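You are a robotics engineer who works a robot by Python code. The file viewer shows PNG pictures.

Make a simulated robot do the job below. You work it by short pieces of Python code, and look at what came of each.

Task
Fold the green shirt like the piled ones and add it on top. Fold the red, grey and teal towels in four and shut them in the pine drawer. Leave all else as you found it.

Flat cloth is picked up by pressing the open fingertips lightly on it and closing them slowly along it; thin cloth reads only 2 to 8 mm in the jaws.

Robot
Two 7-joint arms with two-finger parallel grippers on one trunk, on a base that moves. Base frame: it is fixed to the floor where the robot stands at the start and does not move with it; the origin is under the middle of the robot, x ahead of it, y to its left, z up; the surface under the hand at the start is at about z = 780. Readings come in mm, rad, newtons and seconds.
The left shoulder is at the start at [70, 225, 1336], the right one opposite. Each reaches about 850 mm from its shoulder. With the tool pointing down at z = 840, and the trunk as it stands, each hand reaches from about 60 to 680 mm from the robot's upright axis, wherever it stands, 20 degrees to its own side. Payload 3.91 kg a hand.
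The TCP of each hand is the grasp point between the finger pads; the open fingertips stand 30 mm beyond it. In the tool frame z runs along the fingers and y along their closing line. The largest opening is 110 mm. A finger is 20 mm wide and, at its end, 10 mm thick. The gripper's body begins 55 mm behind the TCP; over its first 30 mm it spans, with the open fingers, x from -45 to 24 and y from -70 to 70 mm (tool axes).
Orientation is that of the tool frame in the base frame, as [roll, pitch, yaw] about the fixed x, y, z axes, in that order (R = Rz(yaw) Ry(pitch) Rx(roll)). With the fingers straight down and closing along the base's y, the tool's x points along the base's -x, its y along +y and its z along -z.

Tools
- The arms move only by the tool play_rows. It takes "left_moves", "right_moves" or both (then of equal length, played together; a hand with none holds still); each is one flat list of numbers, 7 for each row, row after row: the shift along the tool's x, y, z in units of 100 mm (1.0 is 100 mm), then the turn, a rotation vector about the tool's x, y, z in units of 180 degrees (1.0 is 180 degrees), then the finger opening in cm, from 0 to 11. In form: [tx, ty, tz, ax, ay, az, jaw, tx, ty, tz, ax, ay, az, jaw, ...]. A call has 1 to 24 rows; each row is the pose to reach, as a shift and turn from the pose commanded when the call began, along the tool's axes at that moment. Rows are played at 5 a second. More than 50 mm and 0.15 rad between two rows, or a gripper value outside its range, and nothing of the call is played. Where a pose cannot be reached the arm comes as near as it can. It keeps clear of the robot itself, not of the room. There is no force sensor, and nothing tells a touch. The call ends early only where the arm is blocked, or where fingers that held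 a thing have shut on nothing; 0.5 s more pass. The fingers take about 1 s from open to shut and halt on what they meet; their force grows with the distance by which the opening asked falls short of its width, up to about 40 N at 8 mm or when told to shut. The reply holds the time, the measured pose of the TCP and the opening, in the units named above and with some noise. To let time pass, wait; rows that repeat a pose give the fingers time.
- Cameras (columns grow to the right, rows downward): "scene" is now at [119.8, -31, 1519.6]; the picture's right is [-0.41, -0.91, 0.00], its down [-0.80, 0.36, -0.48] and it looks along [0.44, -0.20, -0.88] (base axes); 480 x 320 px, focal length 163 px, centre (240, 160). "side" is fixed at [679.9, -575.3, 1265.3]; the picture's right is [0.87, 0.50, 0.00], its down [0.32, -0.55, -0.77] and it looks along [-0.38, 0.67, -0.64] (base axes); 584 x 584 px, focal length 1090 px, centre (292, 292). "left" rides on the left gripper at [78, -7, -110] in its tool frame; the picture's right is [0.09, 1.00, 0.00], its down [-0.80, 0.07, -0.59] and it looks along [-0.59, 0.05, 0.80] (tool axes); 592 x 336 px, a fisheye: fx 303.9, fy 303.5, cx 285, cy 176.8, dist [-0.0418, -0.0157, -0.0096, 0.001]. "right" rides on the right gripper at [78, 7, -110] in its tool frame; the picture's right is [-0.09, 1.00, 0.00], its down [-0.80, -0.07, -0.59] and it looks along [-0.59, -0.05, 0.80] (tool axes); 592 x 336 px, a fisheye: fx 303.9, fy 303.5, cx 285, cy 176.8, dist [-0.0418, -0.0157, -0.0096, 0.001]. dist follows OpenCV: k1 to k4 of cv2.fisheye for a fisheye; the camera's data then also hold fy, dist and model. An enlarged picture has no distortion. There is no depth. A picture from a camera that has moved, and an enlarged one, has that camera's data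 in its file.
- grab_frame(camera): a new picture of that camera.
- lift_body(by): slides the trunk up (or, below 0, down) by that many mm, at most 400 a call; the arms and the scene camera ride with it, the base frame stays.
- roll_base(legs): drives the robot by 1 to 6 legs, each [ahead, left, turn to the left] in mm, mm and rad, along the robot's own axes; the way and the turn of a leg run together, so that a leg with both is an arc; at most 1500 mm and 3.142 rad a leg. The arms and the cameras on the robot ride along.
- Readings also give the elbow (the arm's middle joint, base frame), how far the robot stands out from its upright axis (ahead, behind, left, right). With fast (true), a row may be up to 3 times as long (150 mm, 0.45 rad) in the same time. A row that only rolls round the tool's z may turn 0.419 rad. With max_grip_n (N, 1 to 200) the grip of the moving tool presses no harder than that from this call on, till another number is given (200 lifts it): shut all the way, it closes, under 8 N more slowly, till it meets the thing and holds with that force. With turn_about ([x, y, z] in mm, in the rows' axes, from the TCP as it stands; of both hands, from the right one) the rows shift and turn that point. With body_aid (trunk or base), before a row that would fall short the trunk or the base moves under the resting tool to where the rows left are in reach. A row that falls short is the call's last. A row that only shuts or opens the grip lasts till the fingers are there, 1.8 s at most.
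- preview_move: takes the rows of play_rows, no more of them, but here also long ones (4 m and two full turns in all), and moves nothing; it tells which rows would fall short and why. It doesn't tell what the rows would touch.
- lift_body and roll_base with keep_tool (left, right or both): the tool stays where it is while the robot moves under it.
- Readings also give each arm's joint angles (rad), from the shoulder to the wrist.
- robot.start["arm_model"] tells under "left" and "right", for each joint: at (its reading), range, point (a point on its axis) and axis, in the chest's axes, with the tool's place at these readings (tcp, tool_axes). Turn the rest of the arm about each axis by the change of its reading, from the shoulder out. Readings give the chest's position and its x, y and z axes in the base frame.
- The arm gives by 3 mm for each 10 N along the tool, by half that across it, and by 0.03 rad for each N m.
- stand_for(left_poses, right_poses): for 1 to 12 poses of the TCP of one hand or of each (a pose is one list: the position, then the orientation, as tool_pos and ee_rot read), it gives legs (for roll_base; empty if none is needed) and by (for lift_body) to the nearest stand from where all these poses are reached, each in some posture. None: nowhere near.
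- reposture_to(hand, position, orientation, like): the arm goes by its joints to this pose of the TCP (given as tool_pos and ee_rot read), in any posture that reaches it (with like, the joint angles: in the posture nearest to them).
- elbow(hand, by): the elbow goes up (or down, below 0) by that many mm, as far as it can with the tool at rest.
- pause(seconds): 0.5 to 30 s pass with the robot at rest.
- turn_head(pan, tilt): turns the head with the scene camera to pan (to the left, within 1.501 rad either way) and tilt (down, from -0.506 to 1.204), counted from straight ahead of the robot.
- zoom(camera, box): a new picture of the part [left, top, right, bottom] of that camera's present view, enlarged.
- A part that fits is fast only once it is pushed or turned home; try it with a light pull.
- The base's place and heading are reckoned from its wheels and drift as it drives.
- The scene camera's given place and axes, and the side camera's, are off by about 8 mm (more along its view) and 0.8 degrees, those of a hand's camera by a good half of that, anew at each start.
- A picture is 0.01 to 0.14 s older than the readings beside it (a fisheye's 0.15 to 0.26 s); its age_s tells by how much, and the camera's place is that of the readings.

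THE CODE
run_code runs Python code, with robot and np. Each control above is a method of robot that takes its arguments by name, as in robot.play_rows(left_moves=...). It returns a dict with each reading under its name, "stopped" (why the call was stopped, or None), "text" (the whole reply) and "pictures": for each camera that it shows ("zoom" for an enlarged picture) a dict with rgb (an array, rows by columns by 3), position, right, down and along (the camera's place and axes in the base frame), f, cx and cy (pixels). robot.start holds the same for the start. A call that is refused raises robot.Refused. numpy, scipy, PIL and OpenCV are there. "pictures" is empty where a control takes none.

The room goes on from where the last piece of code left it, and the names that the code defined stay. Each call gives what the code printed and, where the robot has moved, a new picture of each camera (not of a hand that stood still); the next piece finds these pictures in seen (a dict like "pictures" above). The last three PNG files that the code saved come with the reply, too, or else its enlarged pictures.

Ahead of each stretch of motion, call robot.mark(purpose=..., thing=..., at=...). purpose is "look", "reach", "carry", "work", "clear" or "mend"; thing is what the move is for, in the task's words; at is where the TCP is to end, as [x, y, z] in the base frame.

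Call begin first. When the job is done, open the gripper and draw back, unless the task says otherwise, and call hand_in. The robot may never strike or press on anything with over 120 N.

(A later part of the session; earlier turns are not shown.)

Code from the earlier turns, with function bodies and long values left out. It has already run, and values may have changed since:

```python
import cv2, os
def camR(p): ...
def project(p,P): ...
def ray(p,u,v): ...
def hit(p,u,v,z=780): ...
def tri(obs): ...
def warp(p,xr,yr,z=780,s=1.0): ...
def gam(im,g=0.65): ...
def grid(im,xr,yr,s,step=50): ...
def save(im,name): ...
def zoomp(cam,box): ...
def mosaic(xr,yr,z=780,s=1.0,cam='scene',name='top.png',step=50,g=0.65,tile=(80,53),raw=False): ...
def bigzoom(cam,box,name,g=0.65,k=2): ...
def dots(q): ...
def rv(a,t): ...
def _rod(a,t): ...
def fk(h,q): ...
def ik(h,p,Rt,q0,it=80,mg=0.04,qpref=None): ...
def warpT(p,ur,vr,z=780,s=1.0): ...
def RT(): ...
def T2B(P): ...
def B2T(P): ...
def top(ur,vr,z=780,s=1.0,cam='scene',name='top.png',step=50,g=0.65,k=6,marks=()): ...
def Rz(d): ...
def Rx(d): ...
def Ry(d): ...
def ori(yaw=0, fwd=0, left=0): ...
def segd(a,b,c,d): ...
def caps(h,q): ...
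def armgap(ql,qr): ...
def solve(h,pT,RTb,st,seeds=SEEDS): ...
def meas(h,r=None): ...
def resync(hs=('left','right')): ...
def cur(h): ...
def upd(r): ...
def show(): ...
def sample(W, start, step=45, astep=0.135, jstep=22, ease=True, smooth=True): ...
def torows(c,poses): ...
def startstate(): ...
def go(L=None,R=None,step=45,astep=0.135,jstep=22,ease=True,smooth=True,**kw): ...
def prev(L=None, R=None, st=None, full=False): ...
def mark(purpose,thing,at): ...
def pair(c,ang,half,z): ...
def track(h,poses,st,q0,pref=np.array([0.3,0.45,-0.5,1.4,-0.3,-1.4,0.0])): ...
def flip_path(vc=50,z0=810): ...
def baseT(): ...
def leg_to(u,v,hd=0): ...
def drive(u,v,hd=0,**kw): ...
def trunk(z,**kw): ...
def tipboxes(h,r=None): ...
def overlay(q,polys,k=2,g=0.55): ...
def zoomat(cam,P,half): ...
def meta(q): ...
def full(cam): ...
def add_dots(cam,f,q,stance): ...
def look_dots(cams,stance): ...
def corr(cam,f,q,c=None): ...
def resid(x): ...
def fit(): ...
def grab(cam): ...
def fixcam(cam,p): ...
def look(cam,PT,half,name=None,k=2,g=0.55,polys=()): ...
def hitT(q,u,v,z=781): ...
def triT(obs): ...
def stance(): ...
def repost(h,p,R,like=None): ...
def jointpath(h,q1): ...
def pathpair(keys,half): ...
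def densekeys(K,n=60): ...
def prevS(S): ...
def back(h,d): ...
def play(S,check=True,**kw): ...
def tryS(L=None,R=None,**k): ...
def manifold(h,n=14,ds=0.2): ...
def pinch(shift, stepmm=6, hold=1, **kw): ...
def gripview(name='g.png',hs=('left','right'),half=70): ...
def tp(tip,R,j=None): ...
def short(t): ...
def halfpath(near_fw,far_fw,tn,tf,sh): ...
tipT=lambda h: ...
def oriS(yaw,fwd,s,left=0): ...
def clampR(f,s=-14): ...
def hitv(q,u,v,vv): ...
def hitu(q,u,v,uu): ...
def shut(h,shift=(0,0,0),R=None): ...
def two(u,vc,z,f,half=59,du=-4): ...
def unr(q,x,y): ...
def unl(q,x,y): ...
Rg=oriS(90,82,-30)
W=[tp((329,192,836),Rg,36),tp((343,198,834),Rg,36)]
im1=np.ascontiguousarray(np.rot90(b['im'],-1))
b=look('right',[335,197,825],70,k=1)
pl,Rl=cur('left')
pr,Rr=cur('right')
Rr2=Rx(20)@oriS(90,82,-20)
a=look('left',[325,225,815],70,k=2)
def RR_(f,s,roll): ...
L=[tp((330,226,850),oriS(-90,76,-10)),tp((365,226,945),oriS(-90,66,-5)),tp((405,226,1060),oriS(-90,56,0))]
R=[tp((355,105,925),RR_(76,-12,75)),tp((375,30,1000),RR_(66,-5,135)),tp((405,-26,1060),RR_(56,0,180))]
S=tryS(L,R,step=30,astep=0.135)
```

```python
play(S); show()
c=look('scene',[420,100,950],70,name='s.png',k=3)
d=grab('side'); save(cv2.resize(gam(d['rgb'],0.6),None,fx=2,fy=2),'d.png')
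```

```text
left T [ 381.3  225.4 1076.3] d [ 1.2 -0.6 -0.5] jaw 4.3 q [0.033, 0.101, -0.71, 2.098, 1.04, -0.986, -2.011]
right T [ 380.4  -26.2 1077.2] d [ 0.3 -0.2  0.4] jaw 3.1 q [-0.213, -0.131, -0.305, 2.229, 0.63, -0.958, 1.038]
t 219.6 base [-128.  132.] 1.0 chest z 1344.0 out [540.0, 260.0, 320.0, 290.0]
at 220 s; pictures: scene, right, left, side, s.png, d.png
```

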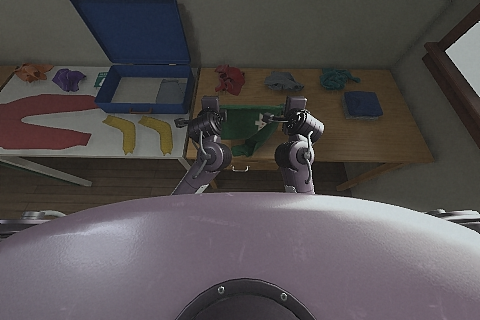

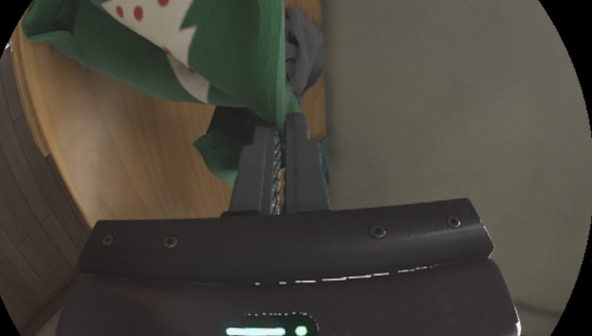

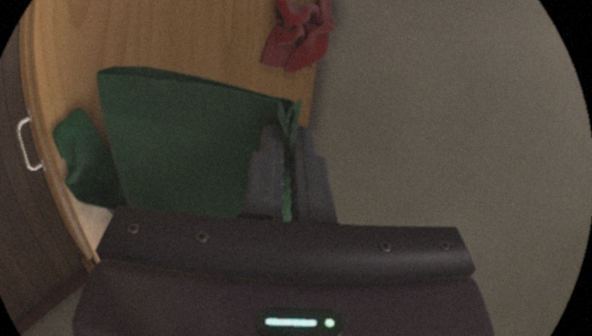

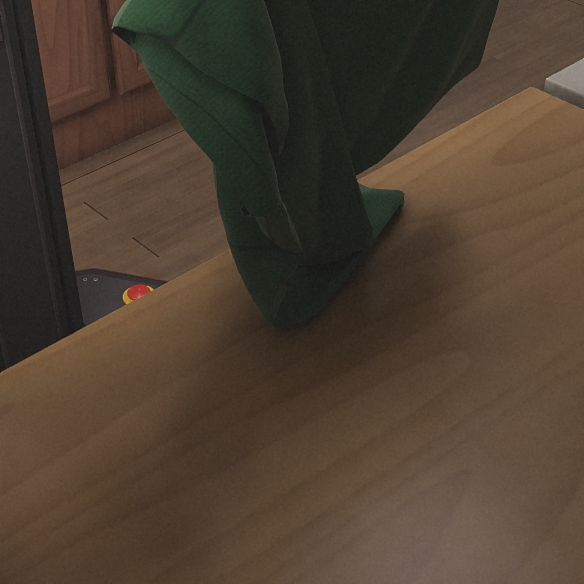

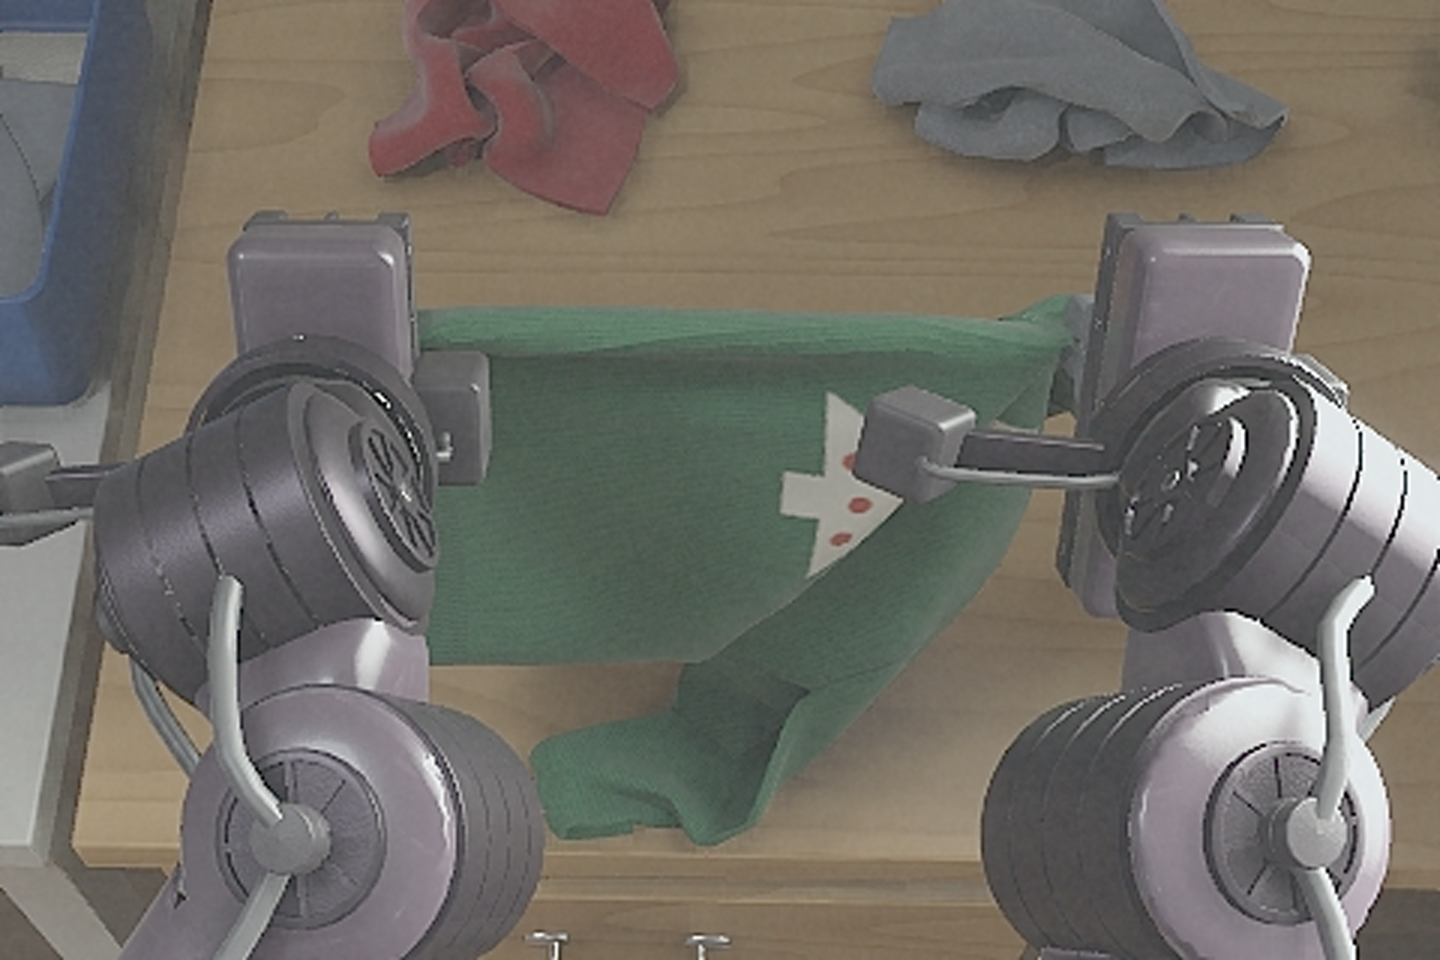

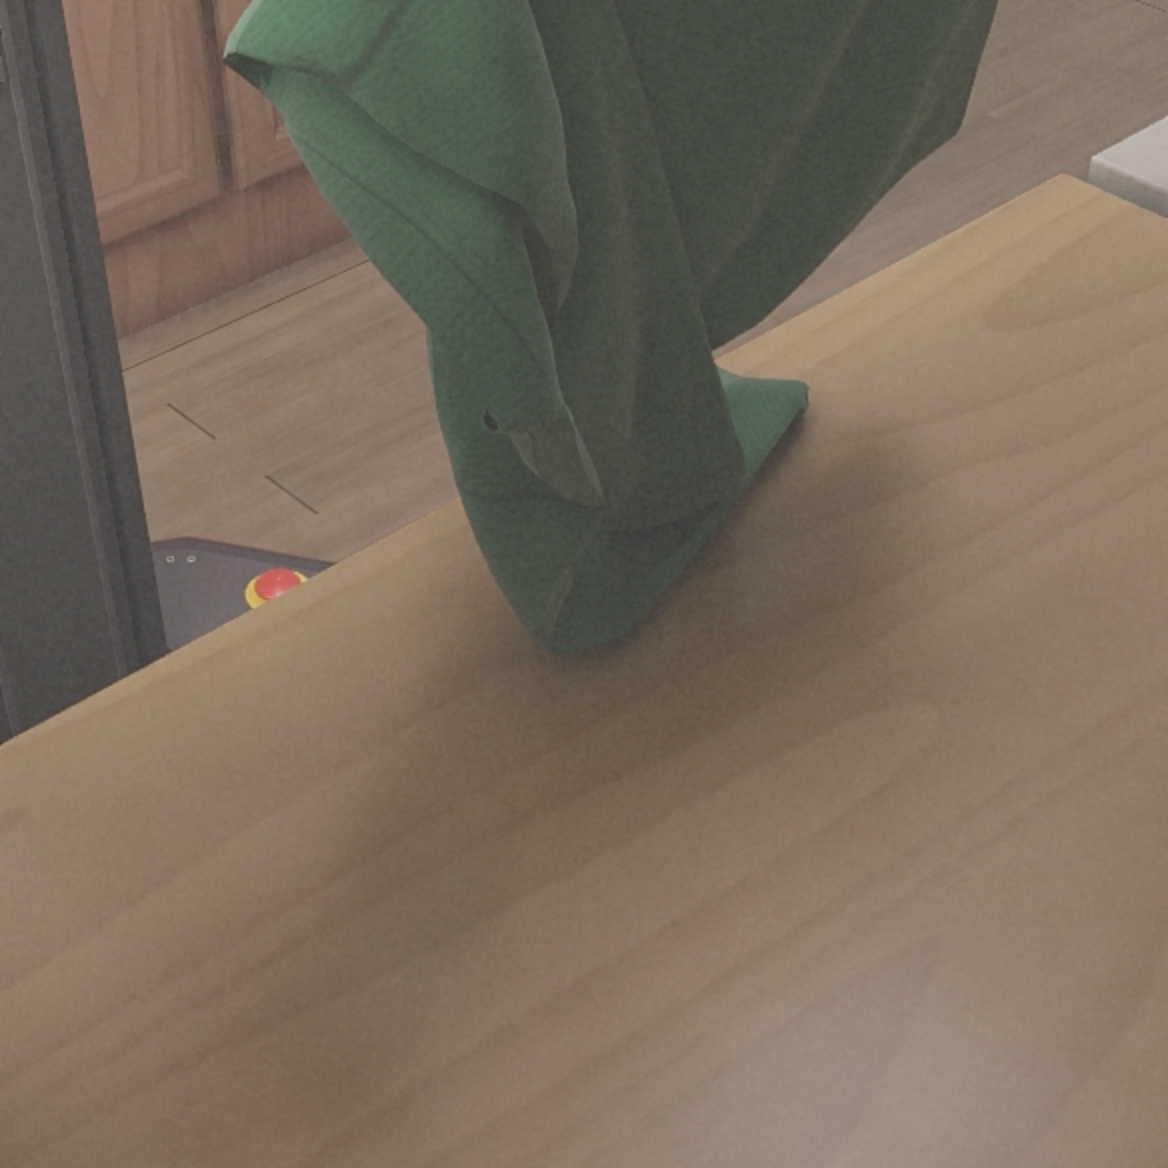

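```python
mark('mend','green shirt',(740,226,1295))
trunk(1440)
Rh=ori(-90,58)
L=[tp((450,226,1230),Rh),tp((535,226,1280),Rh)]
R=[tp((450,-25,1230),Rh),tp((535,-25,1280),Rh)]
S=tryS(L,R,step=35)
play(S); show()
c=look('scene',[520,100,1100],80,name='s.png',k=3)
d=grab('side'); save(cv2.resize(gam(d['rgb'],0.6),None,fx=2,fy=2),'d.png')
```

```text
7 every row is in reach
left T [ 508.9  226.1 1296.6] d [-0.6  0.1  0.7] jaw 4.3 q [0.532, -0.103, -0.52, 1.777, 1.052, -1.215, -2.168]
right T [ 508.2  -24.6 1297. ] d [-1.4  0.4  1.1] jaw 3.1 q [0.438, -0.124, -0.271, 1.897, 0.888, -1.239, 0.878]
t 224.5 base [-128.  132.] 1.0 chest z 1440.2 out [670.0, 260.0, 280.0, 290.0]
at 226 s; pictures: scene, right, left, side, s.png, d.png
```

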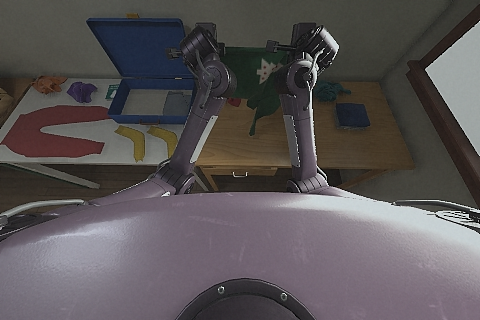

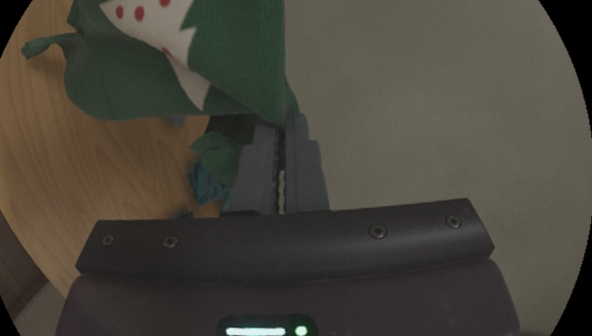

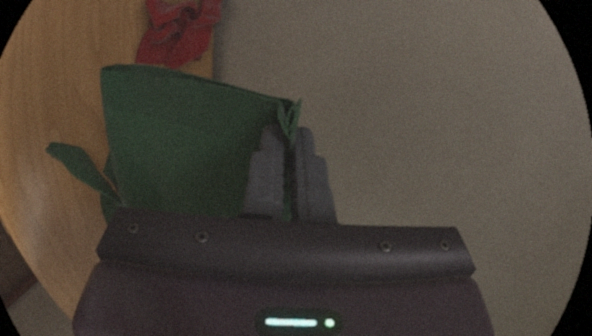

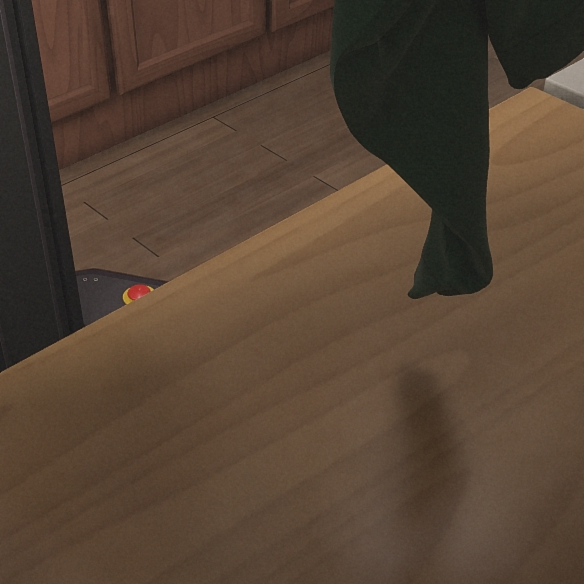

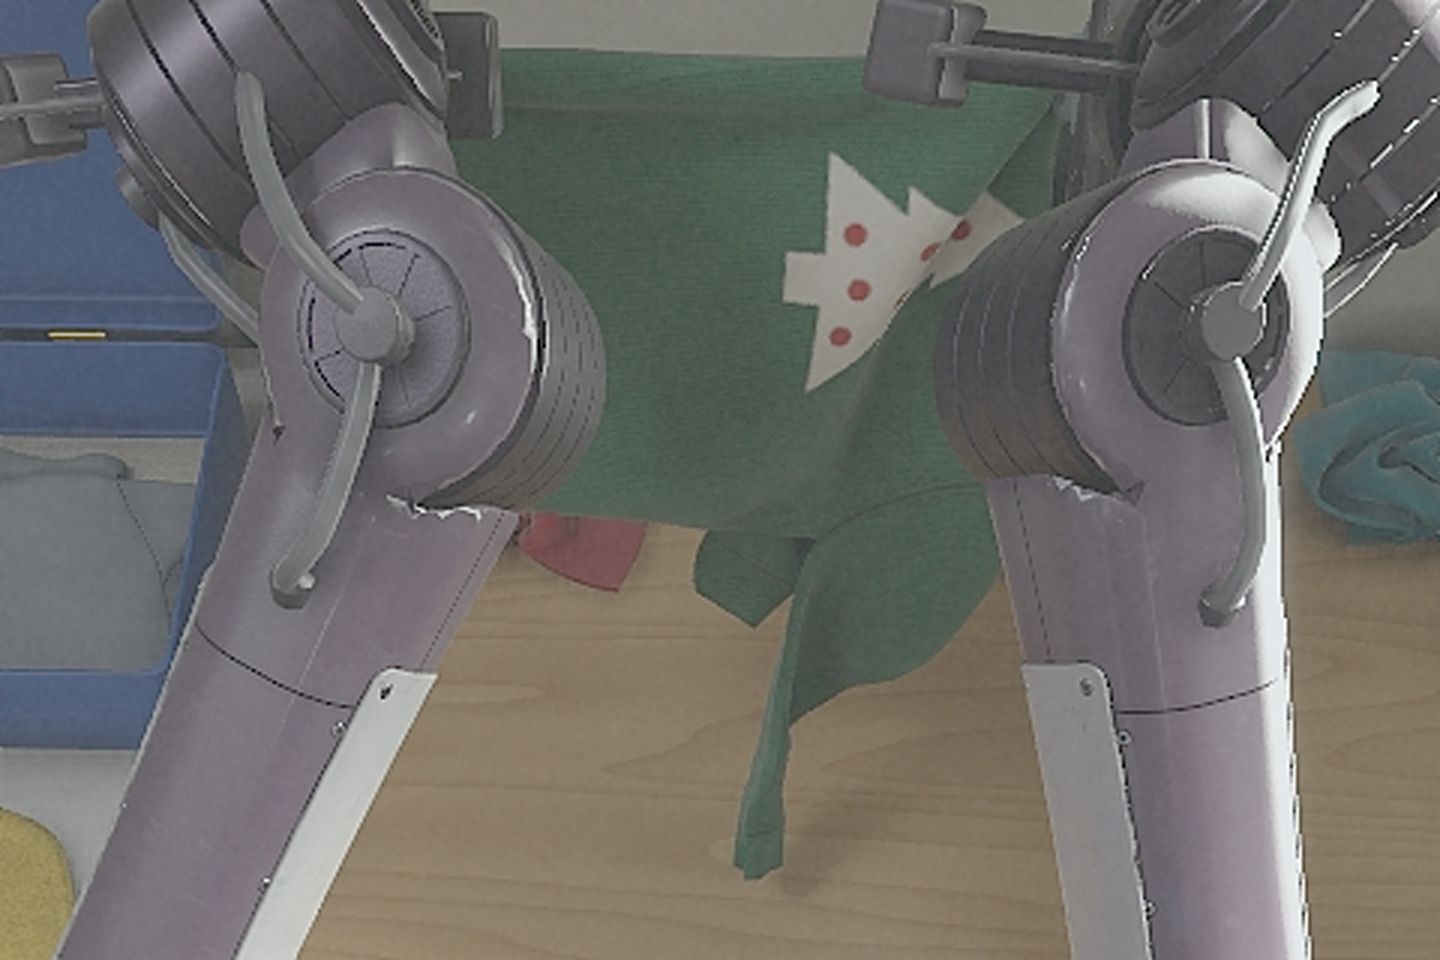

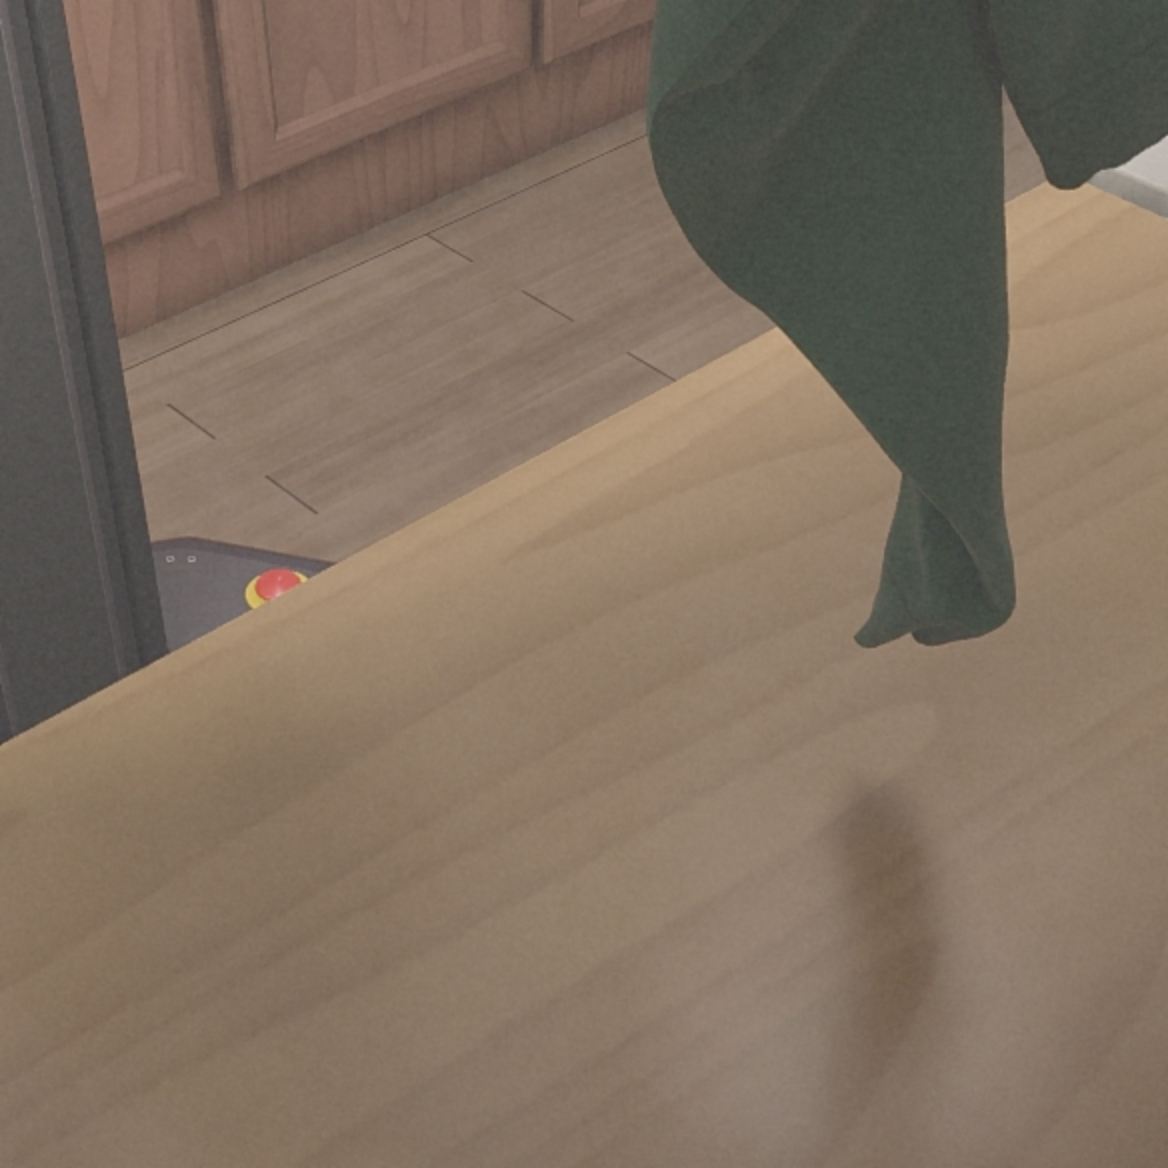

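```python
d['k']=2
print(triT([(c,755,878),(d,865,645)]))
def dragkeys(K,half=125.5):
    L=[tp((u,vc+half,z),ori(-90,f)) for u,vc,z,f in K]; R=[tp((u,vc-half,z),ori(-90,f)) for u,vc,z,f in K]; return L,R
K=[(715,-120,1262,58),(690,-65,1205,56),(610,5,1090,52),(500,62,955,46),(400,95,845,42),(350,104,800,42)]
L,R=dragkeys(K)
for st in [(70,0,0,1440),(60,20,0,1440),(90,20,0,1440),(40,0,0,1440)]:
    print(st,short(prev(L,R,st=st)))
```

```text
(array([493.2,  68.2, 796.3]), array([8.8, 8.8]))
(70, 0, 0, 1440) OK
(60, 20, 0, 1440) OK
(90, 20, 0, 1440) OK
(40, 0, 0, 1440) OK
at 230 s; pictures: scene, side
```

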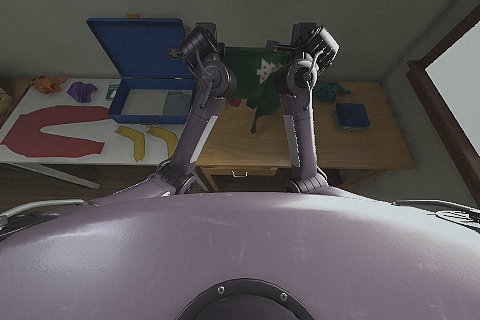

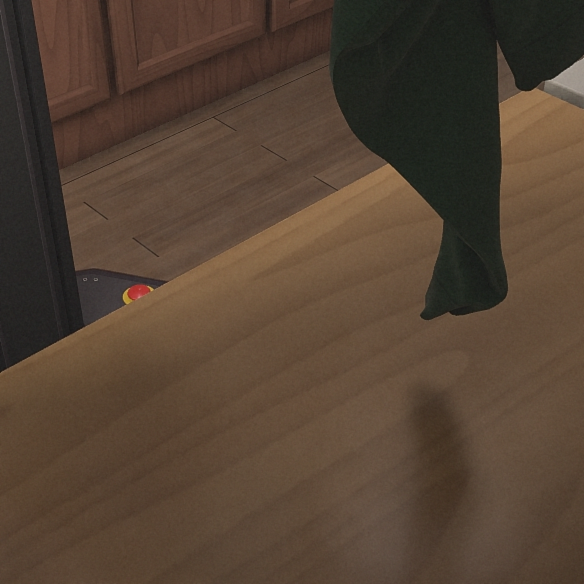

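```python
K=[(715,-92,1245,58),(685,-50,1195,56),(607,12,1088,52),(500,62,955,46),(400,92,845,42),(350,100,800,42)]
L,R=dragkeys(K)
t=short(prev(L,R,st=(55,-70,1,1440))); print(t)
if t=='OK':
    mark('mend','green shirt',(330,226,822))
    drive(55,-70,1); show()
    print(tipT('left'),tipT('right'))
    S=tryS(L,R,step=32)
    c=look('scene',[700,-100,1100],80,name='s.png',k=3)
```

```text
OK
left T [ 693.    24.7 1295.8] d [0. 0. 0.] jaw 4.3 q [0.527, -0.108, -0.515, 1.78, 1.042, -1.21, -2.164]
right T [ 693.3 -226.3 1296.1] d [0. 0. 0.] jaw 3.1 q [0.438, -0.124, -0.269, 1.897, 0.887, -1.239, 0.878]
t 232.8 base [ 50. -69.] 1.1 chest z 1440.2 out [670.0, 260.0, 280.0, 290.0]
[ 718.41   24.81 1279.91] [ 718.7  -226.02 1280.21]
22 every row is in reach
at 233 s; pictures: scene, right, left, side, s.png
```

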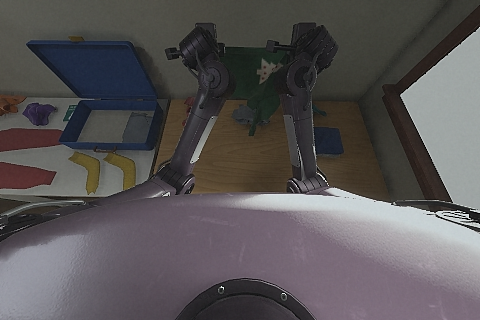

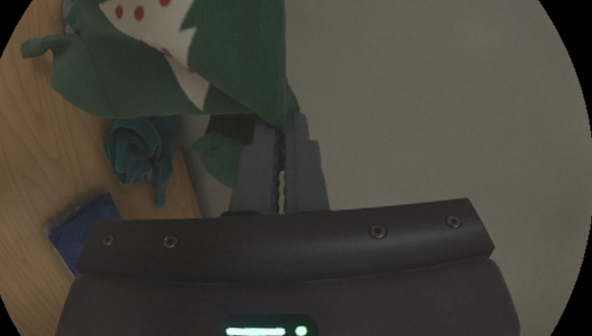

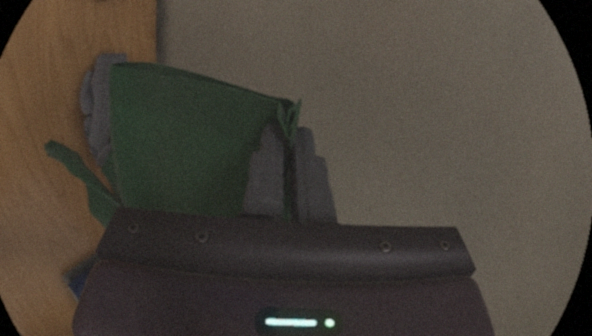

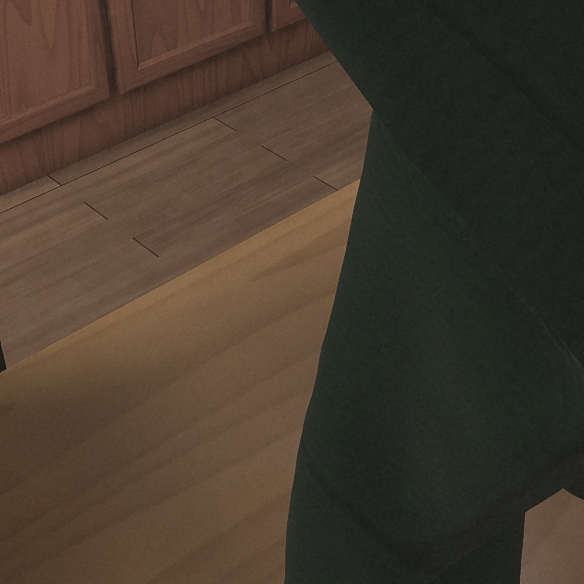

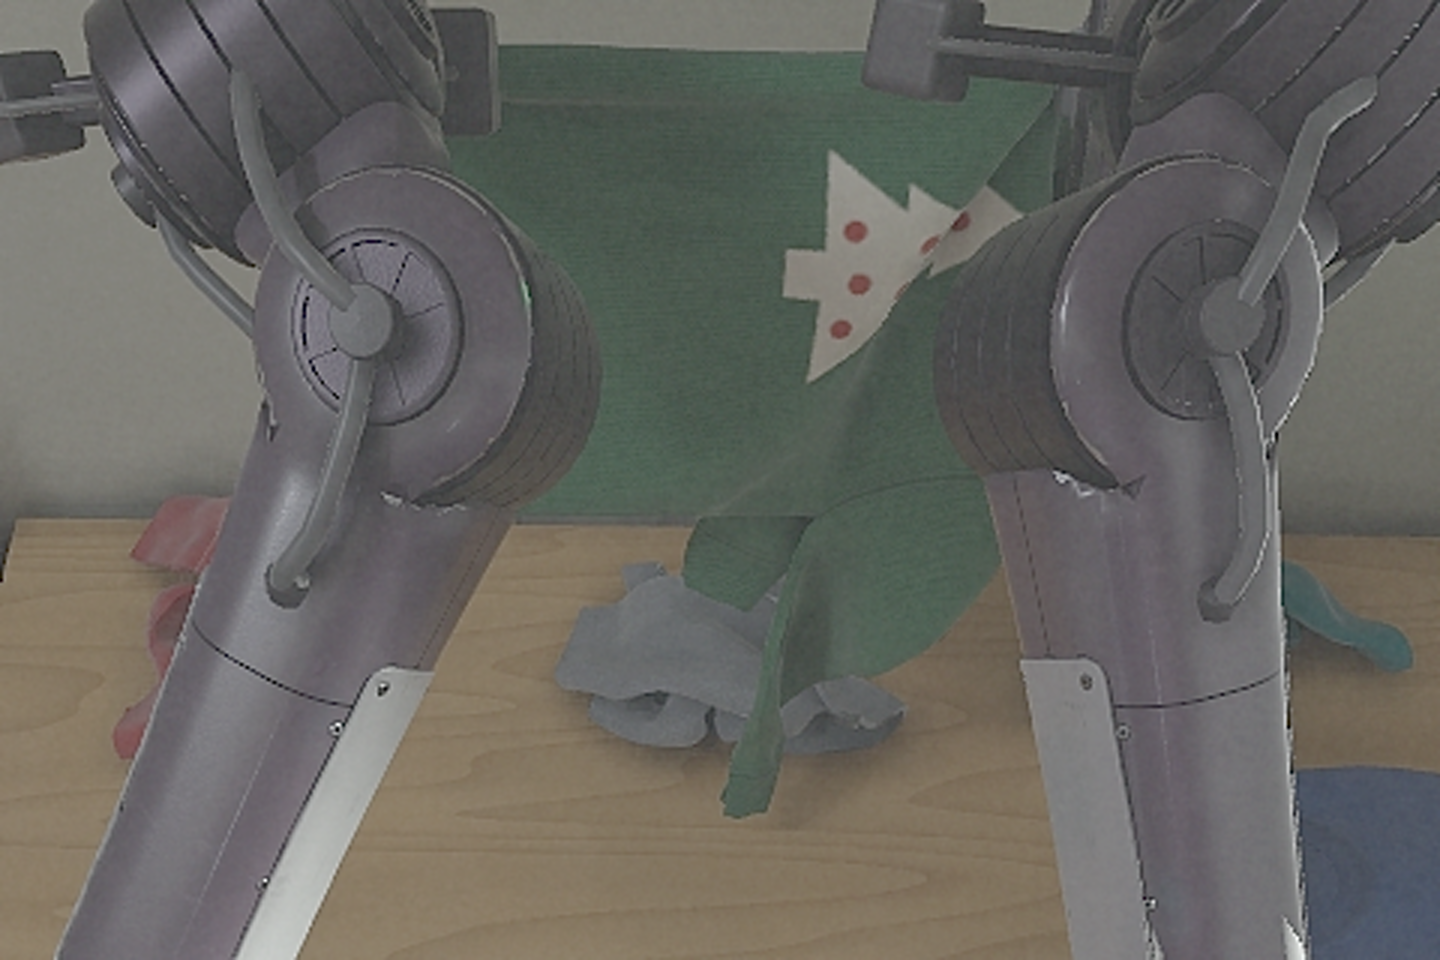

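```python
n=13
play({h:S[h][:n] for h in S}); show(); print(tipT('left'),tipT('right'))
c=look('scene',[600,-30,850],80,name='s.png',k=3)
d=grab('side'); save(cv2.resize(gam(d['rgb'],0.6),None,fx=2,fy=2),'d.png')
```

```text
left T [ 503.9  177.  1009.1] d [-1.8  0.2  0.8] jaw 4.3 q [-0.452, -0.099, 0.129, 2.018, -0.15, -0.731, -1.611]
right T [ 503.3  -72.4 1010.2] d [-2.4  1.8  1.9] jaw 3.1 q [-0.218, -0.096, -0.742, 1.744, 0.897, -0.632, 1.306]
t 241.5 base [ 50. -69.] 1.1 chest z 1440.6 out [490.0, 260.0, 340.0, 280.0]
[525.99 176.81 988.82] [525.37 -72.46 989.92]
at 243 s; pictures: scene, right, left, side, s.png, d.png
```

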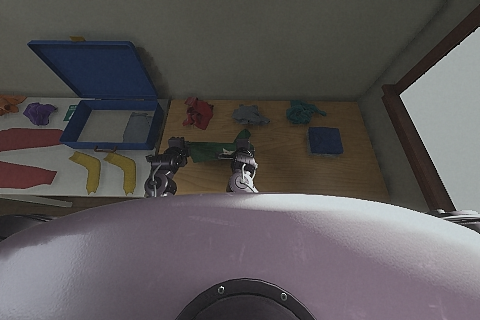

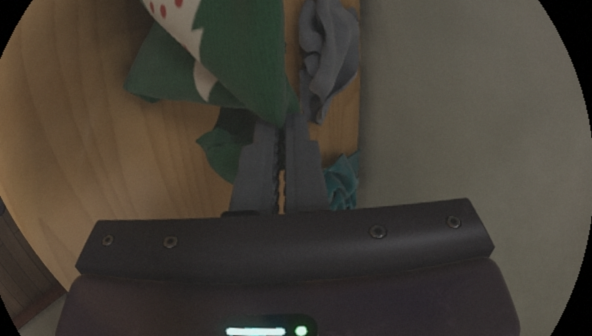

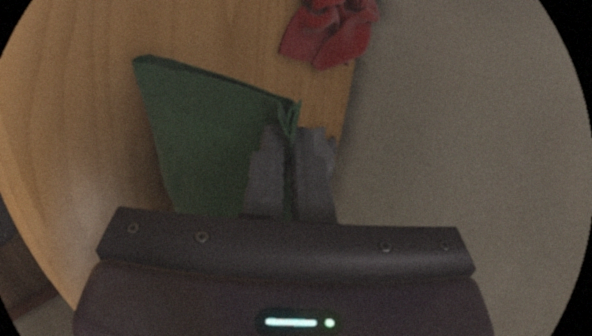

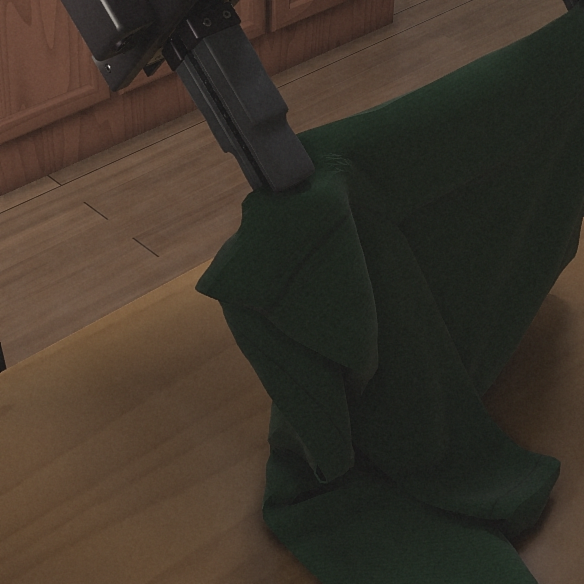

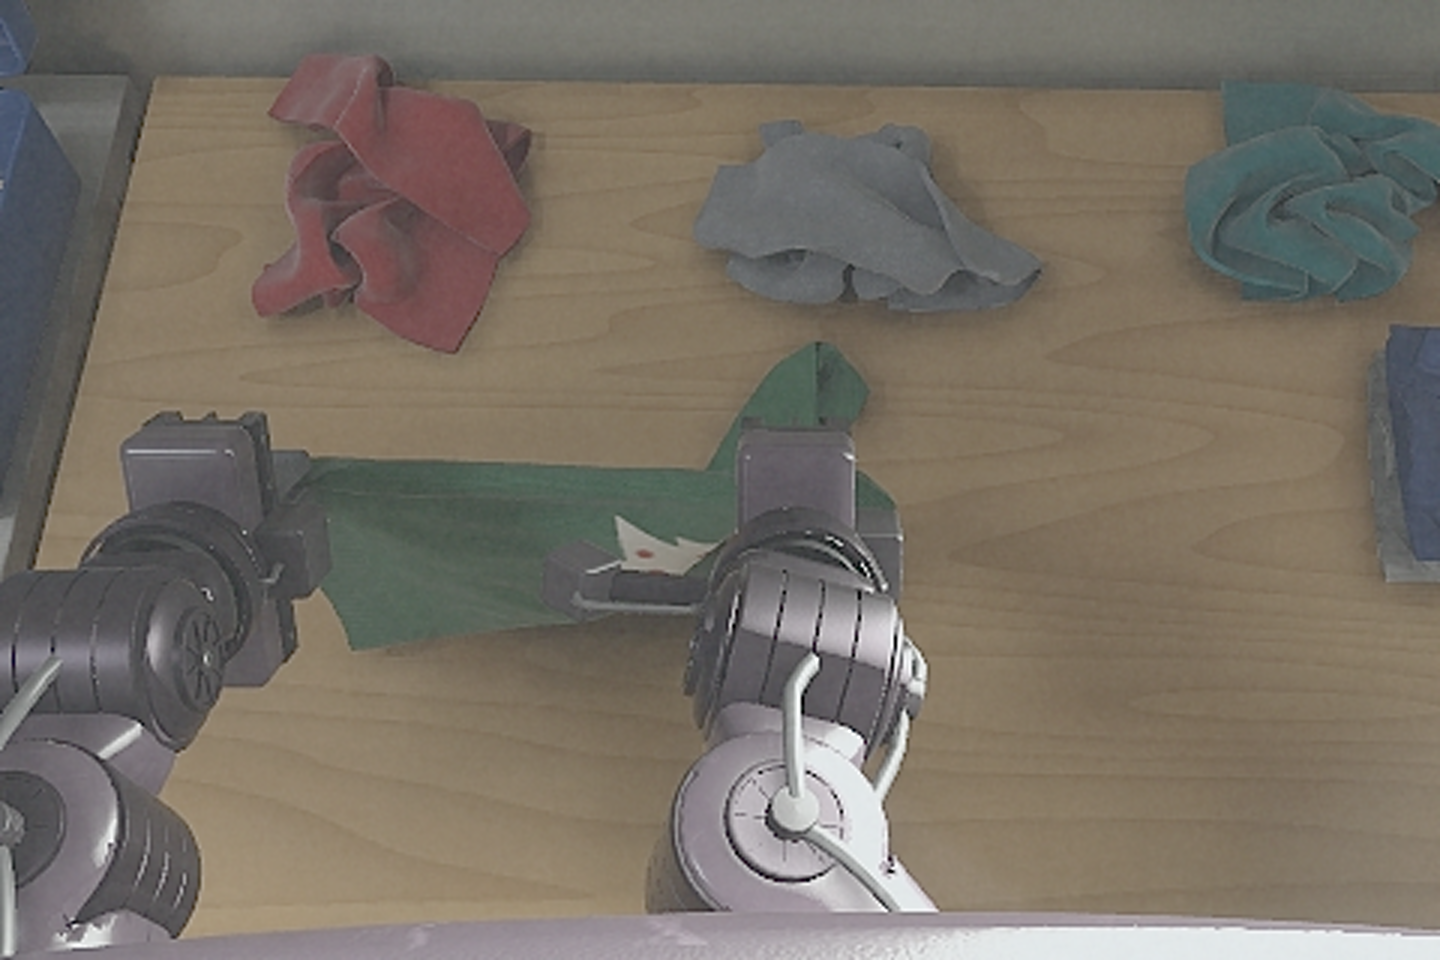

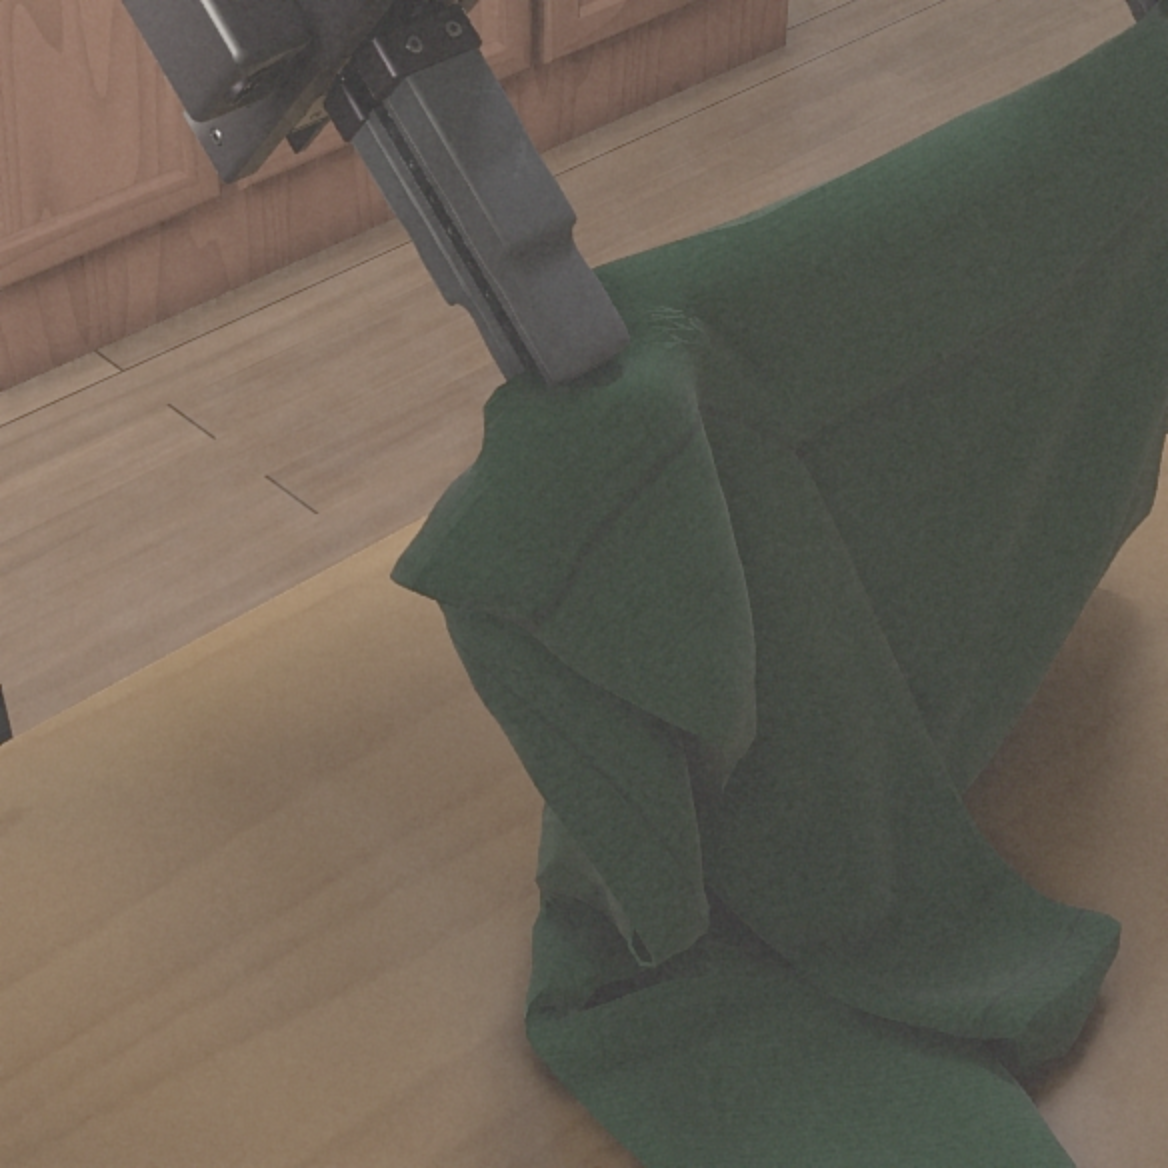

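```python
K=[(470,72,945,46),(405,100,868,43),(365,116,815,42),(345,120,799,42)]
L,R=dragkeys(K)
S=tryS(L,R,step=28)
play(S); show(); print(tipT('left'),tipT('right'))
top((280,800),(-300,350),s=2,name='top.png')
d=grab('side'); save(cv2.resize(gam(d['rgb'],0.6),None,fx=2,fy=2),'d.png')
```

```text
11 every row is in reach
left T [323.6 244.4 821.7] d [-1.3 -1.1  0.4] jaw 4.3 q [-0.695, -0.016, 0.309, 1.587, -0.319, -0.155, -1.597]
right T [323.1  -3.9 822.1] d [-1.9  1.6  0.8] jaw 3.1 q [-0.272, -0.124, -1.066, 1.08, 0.96, -0.314, 1.901]
t 246.0 base [ 50. -69.] 1.1 chest z 1440.2 out [310.0, 260.0, 420.0, 280.0]
[343.7  244.39 799.44] [343.17  -4.07 799.84]
at 246 s; pictures: scene, right, left, side, top.png, d.png
```

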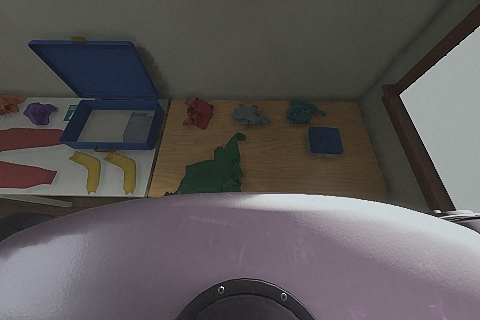

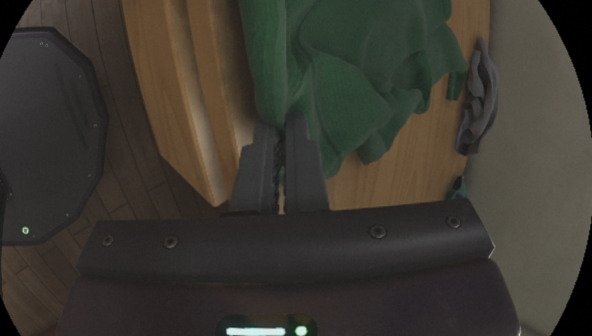

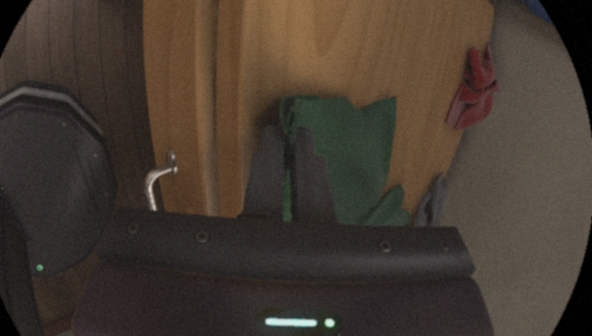

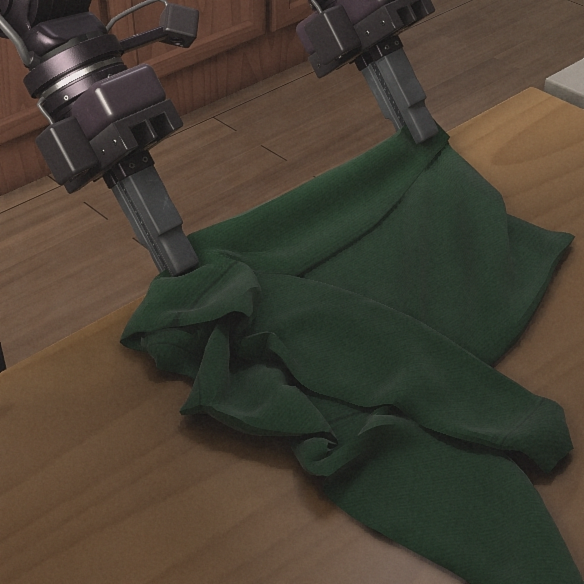

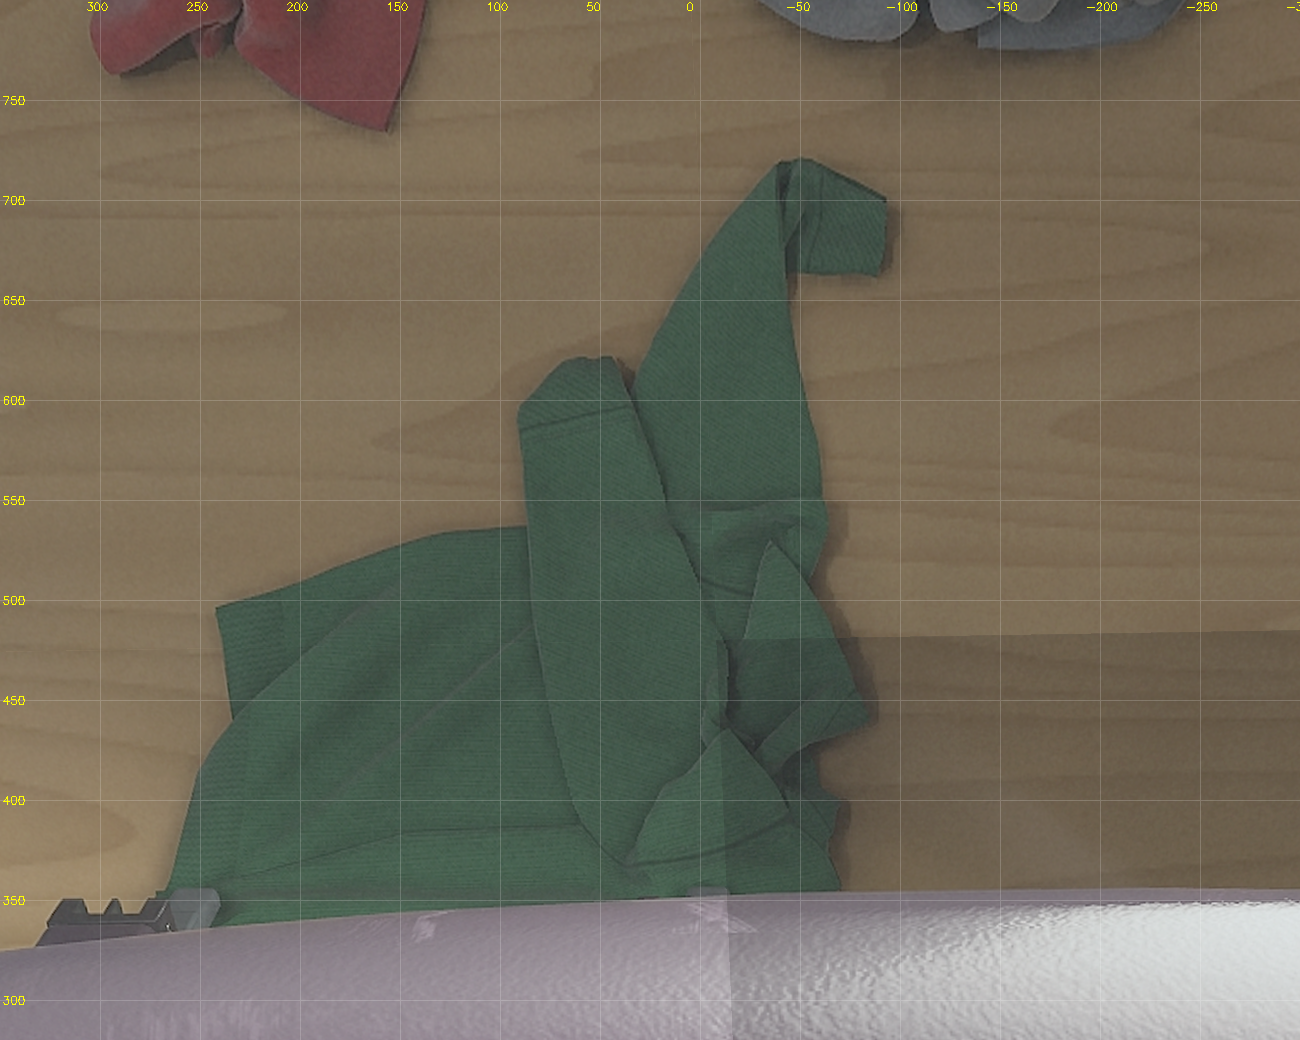

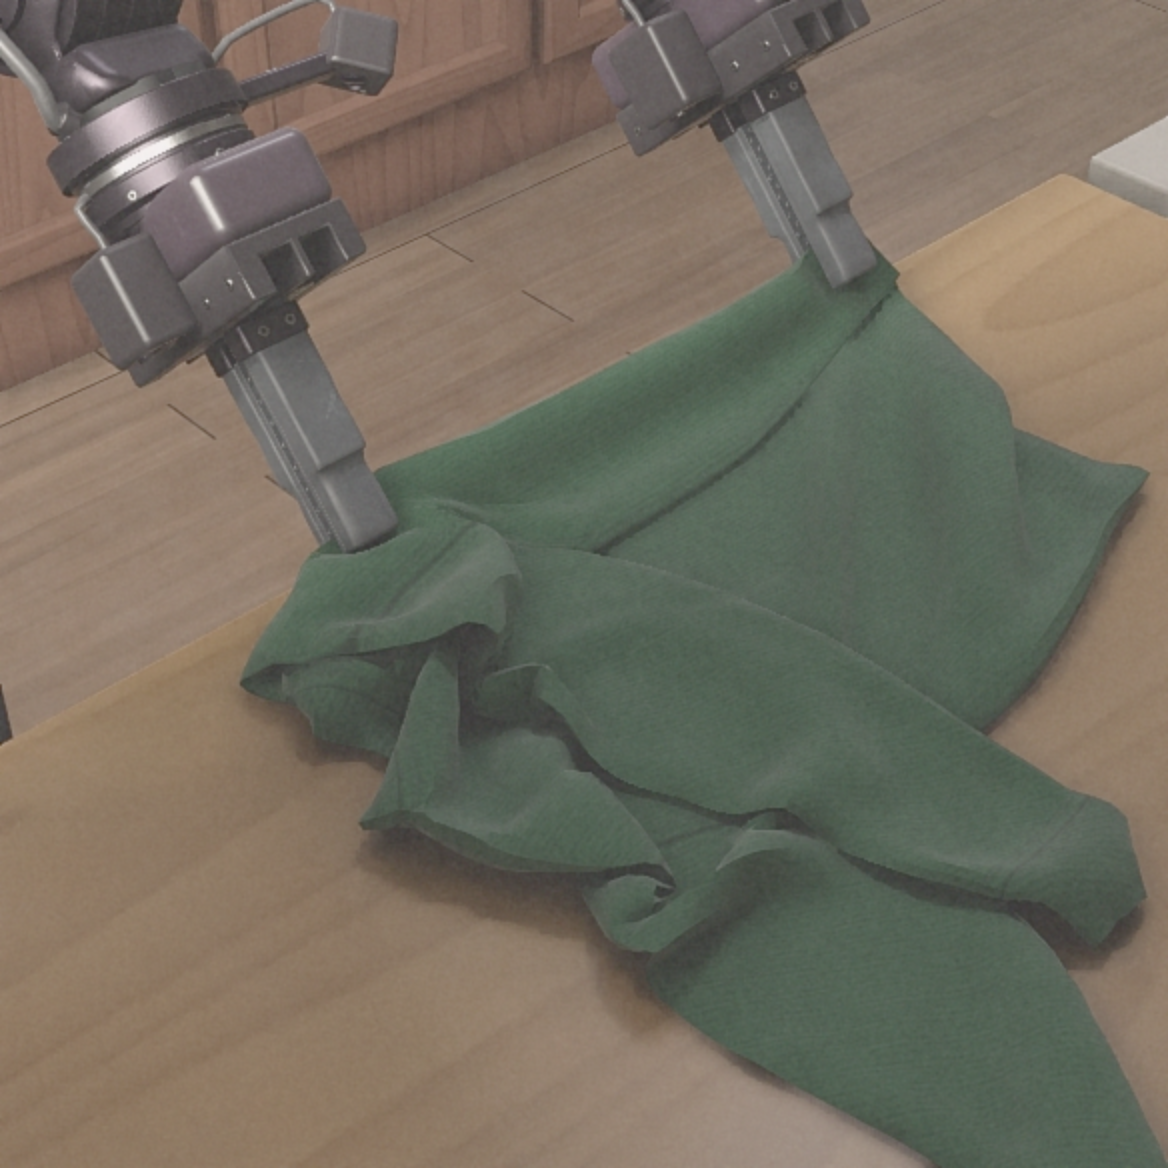

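```python
d=look('side',[345,-45,790],70,name='d.png',k=2)
b=look('right',[360,-60,790],70,k=2); save(np.ascontiguousarray(np.rot90(b['im'],1)),'r.png')
for st in [(-40,70,0,1400),(-60,70,0,1400),(-40,70,0,1440)]:
    for f in (55,65):
        L,R=dragkeys([(330,120,800,48),(310,120,797,f)])
        R+= [tp((312,-55,792),ori(-90,f))]; L+=[L[-1]]
        L2,R2=dragkeys([(420,95,950,f),(620,80,1130,58),(480,80,940,50),(345,80,800,42)],half=150)
        print(st,f,short(prev(L+L2,R+R2,st=st)))
```

```text
(-40, 70, 0, 1400) 55 OK
(-40, 70, 0, 1400) 65 OK
(-60, 70, 0, 1400) 55 OK
(-60, 70, 0, 1400) 65 OK
(-40, 70, 0, 1440) 55 OK
(-40, 70, 0, 1440) 65 OK
at 246 s; pictures: scene, side, d.png, r.png
```

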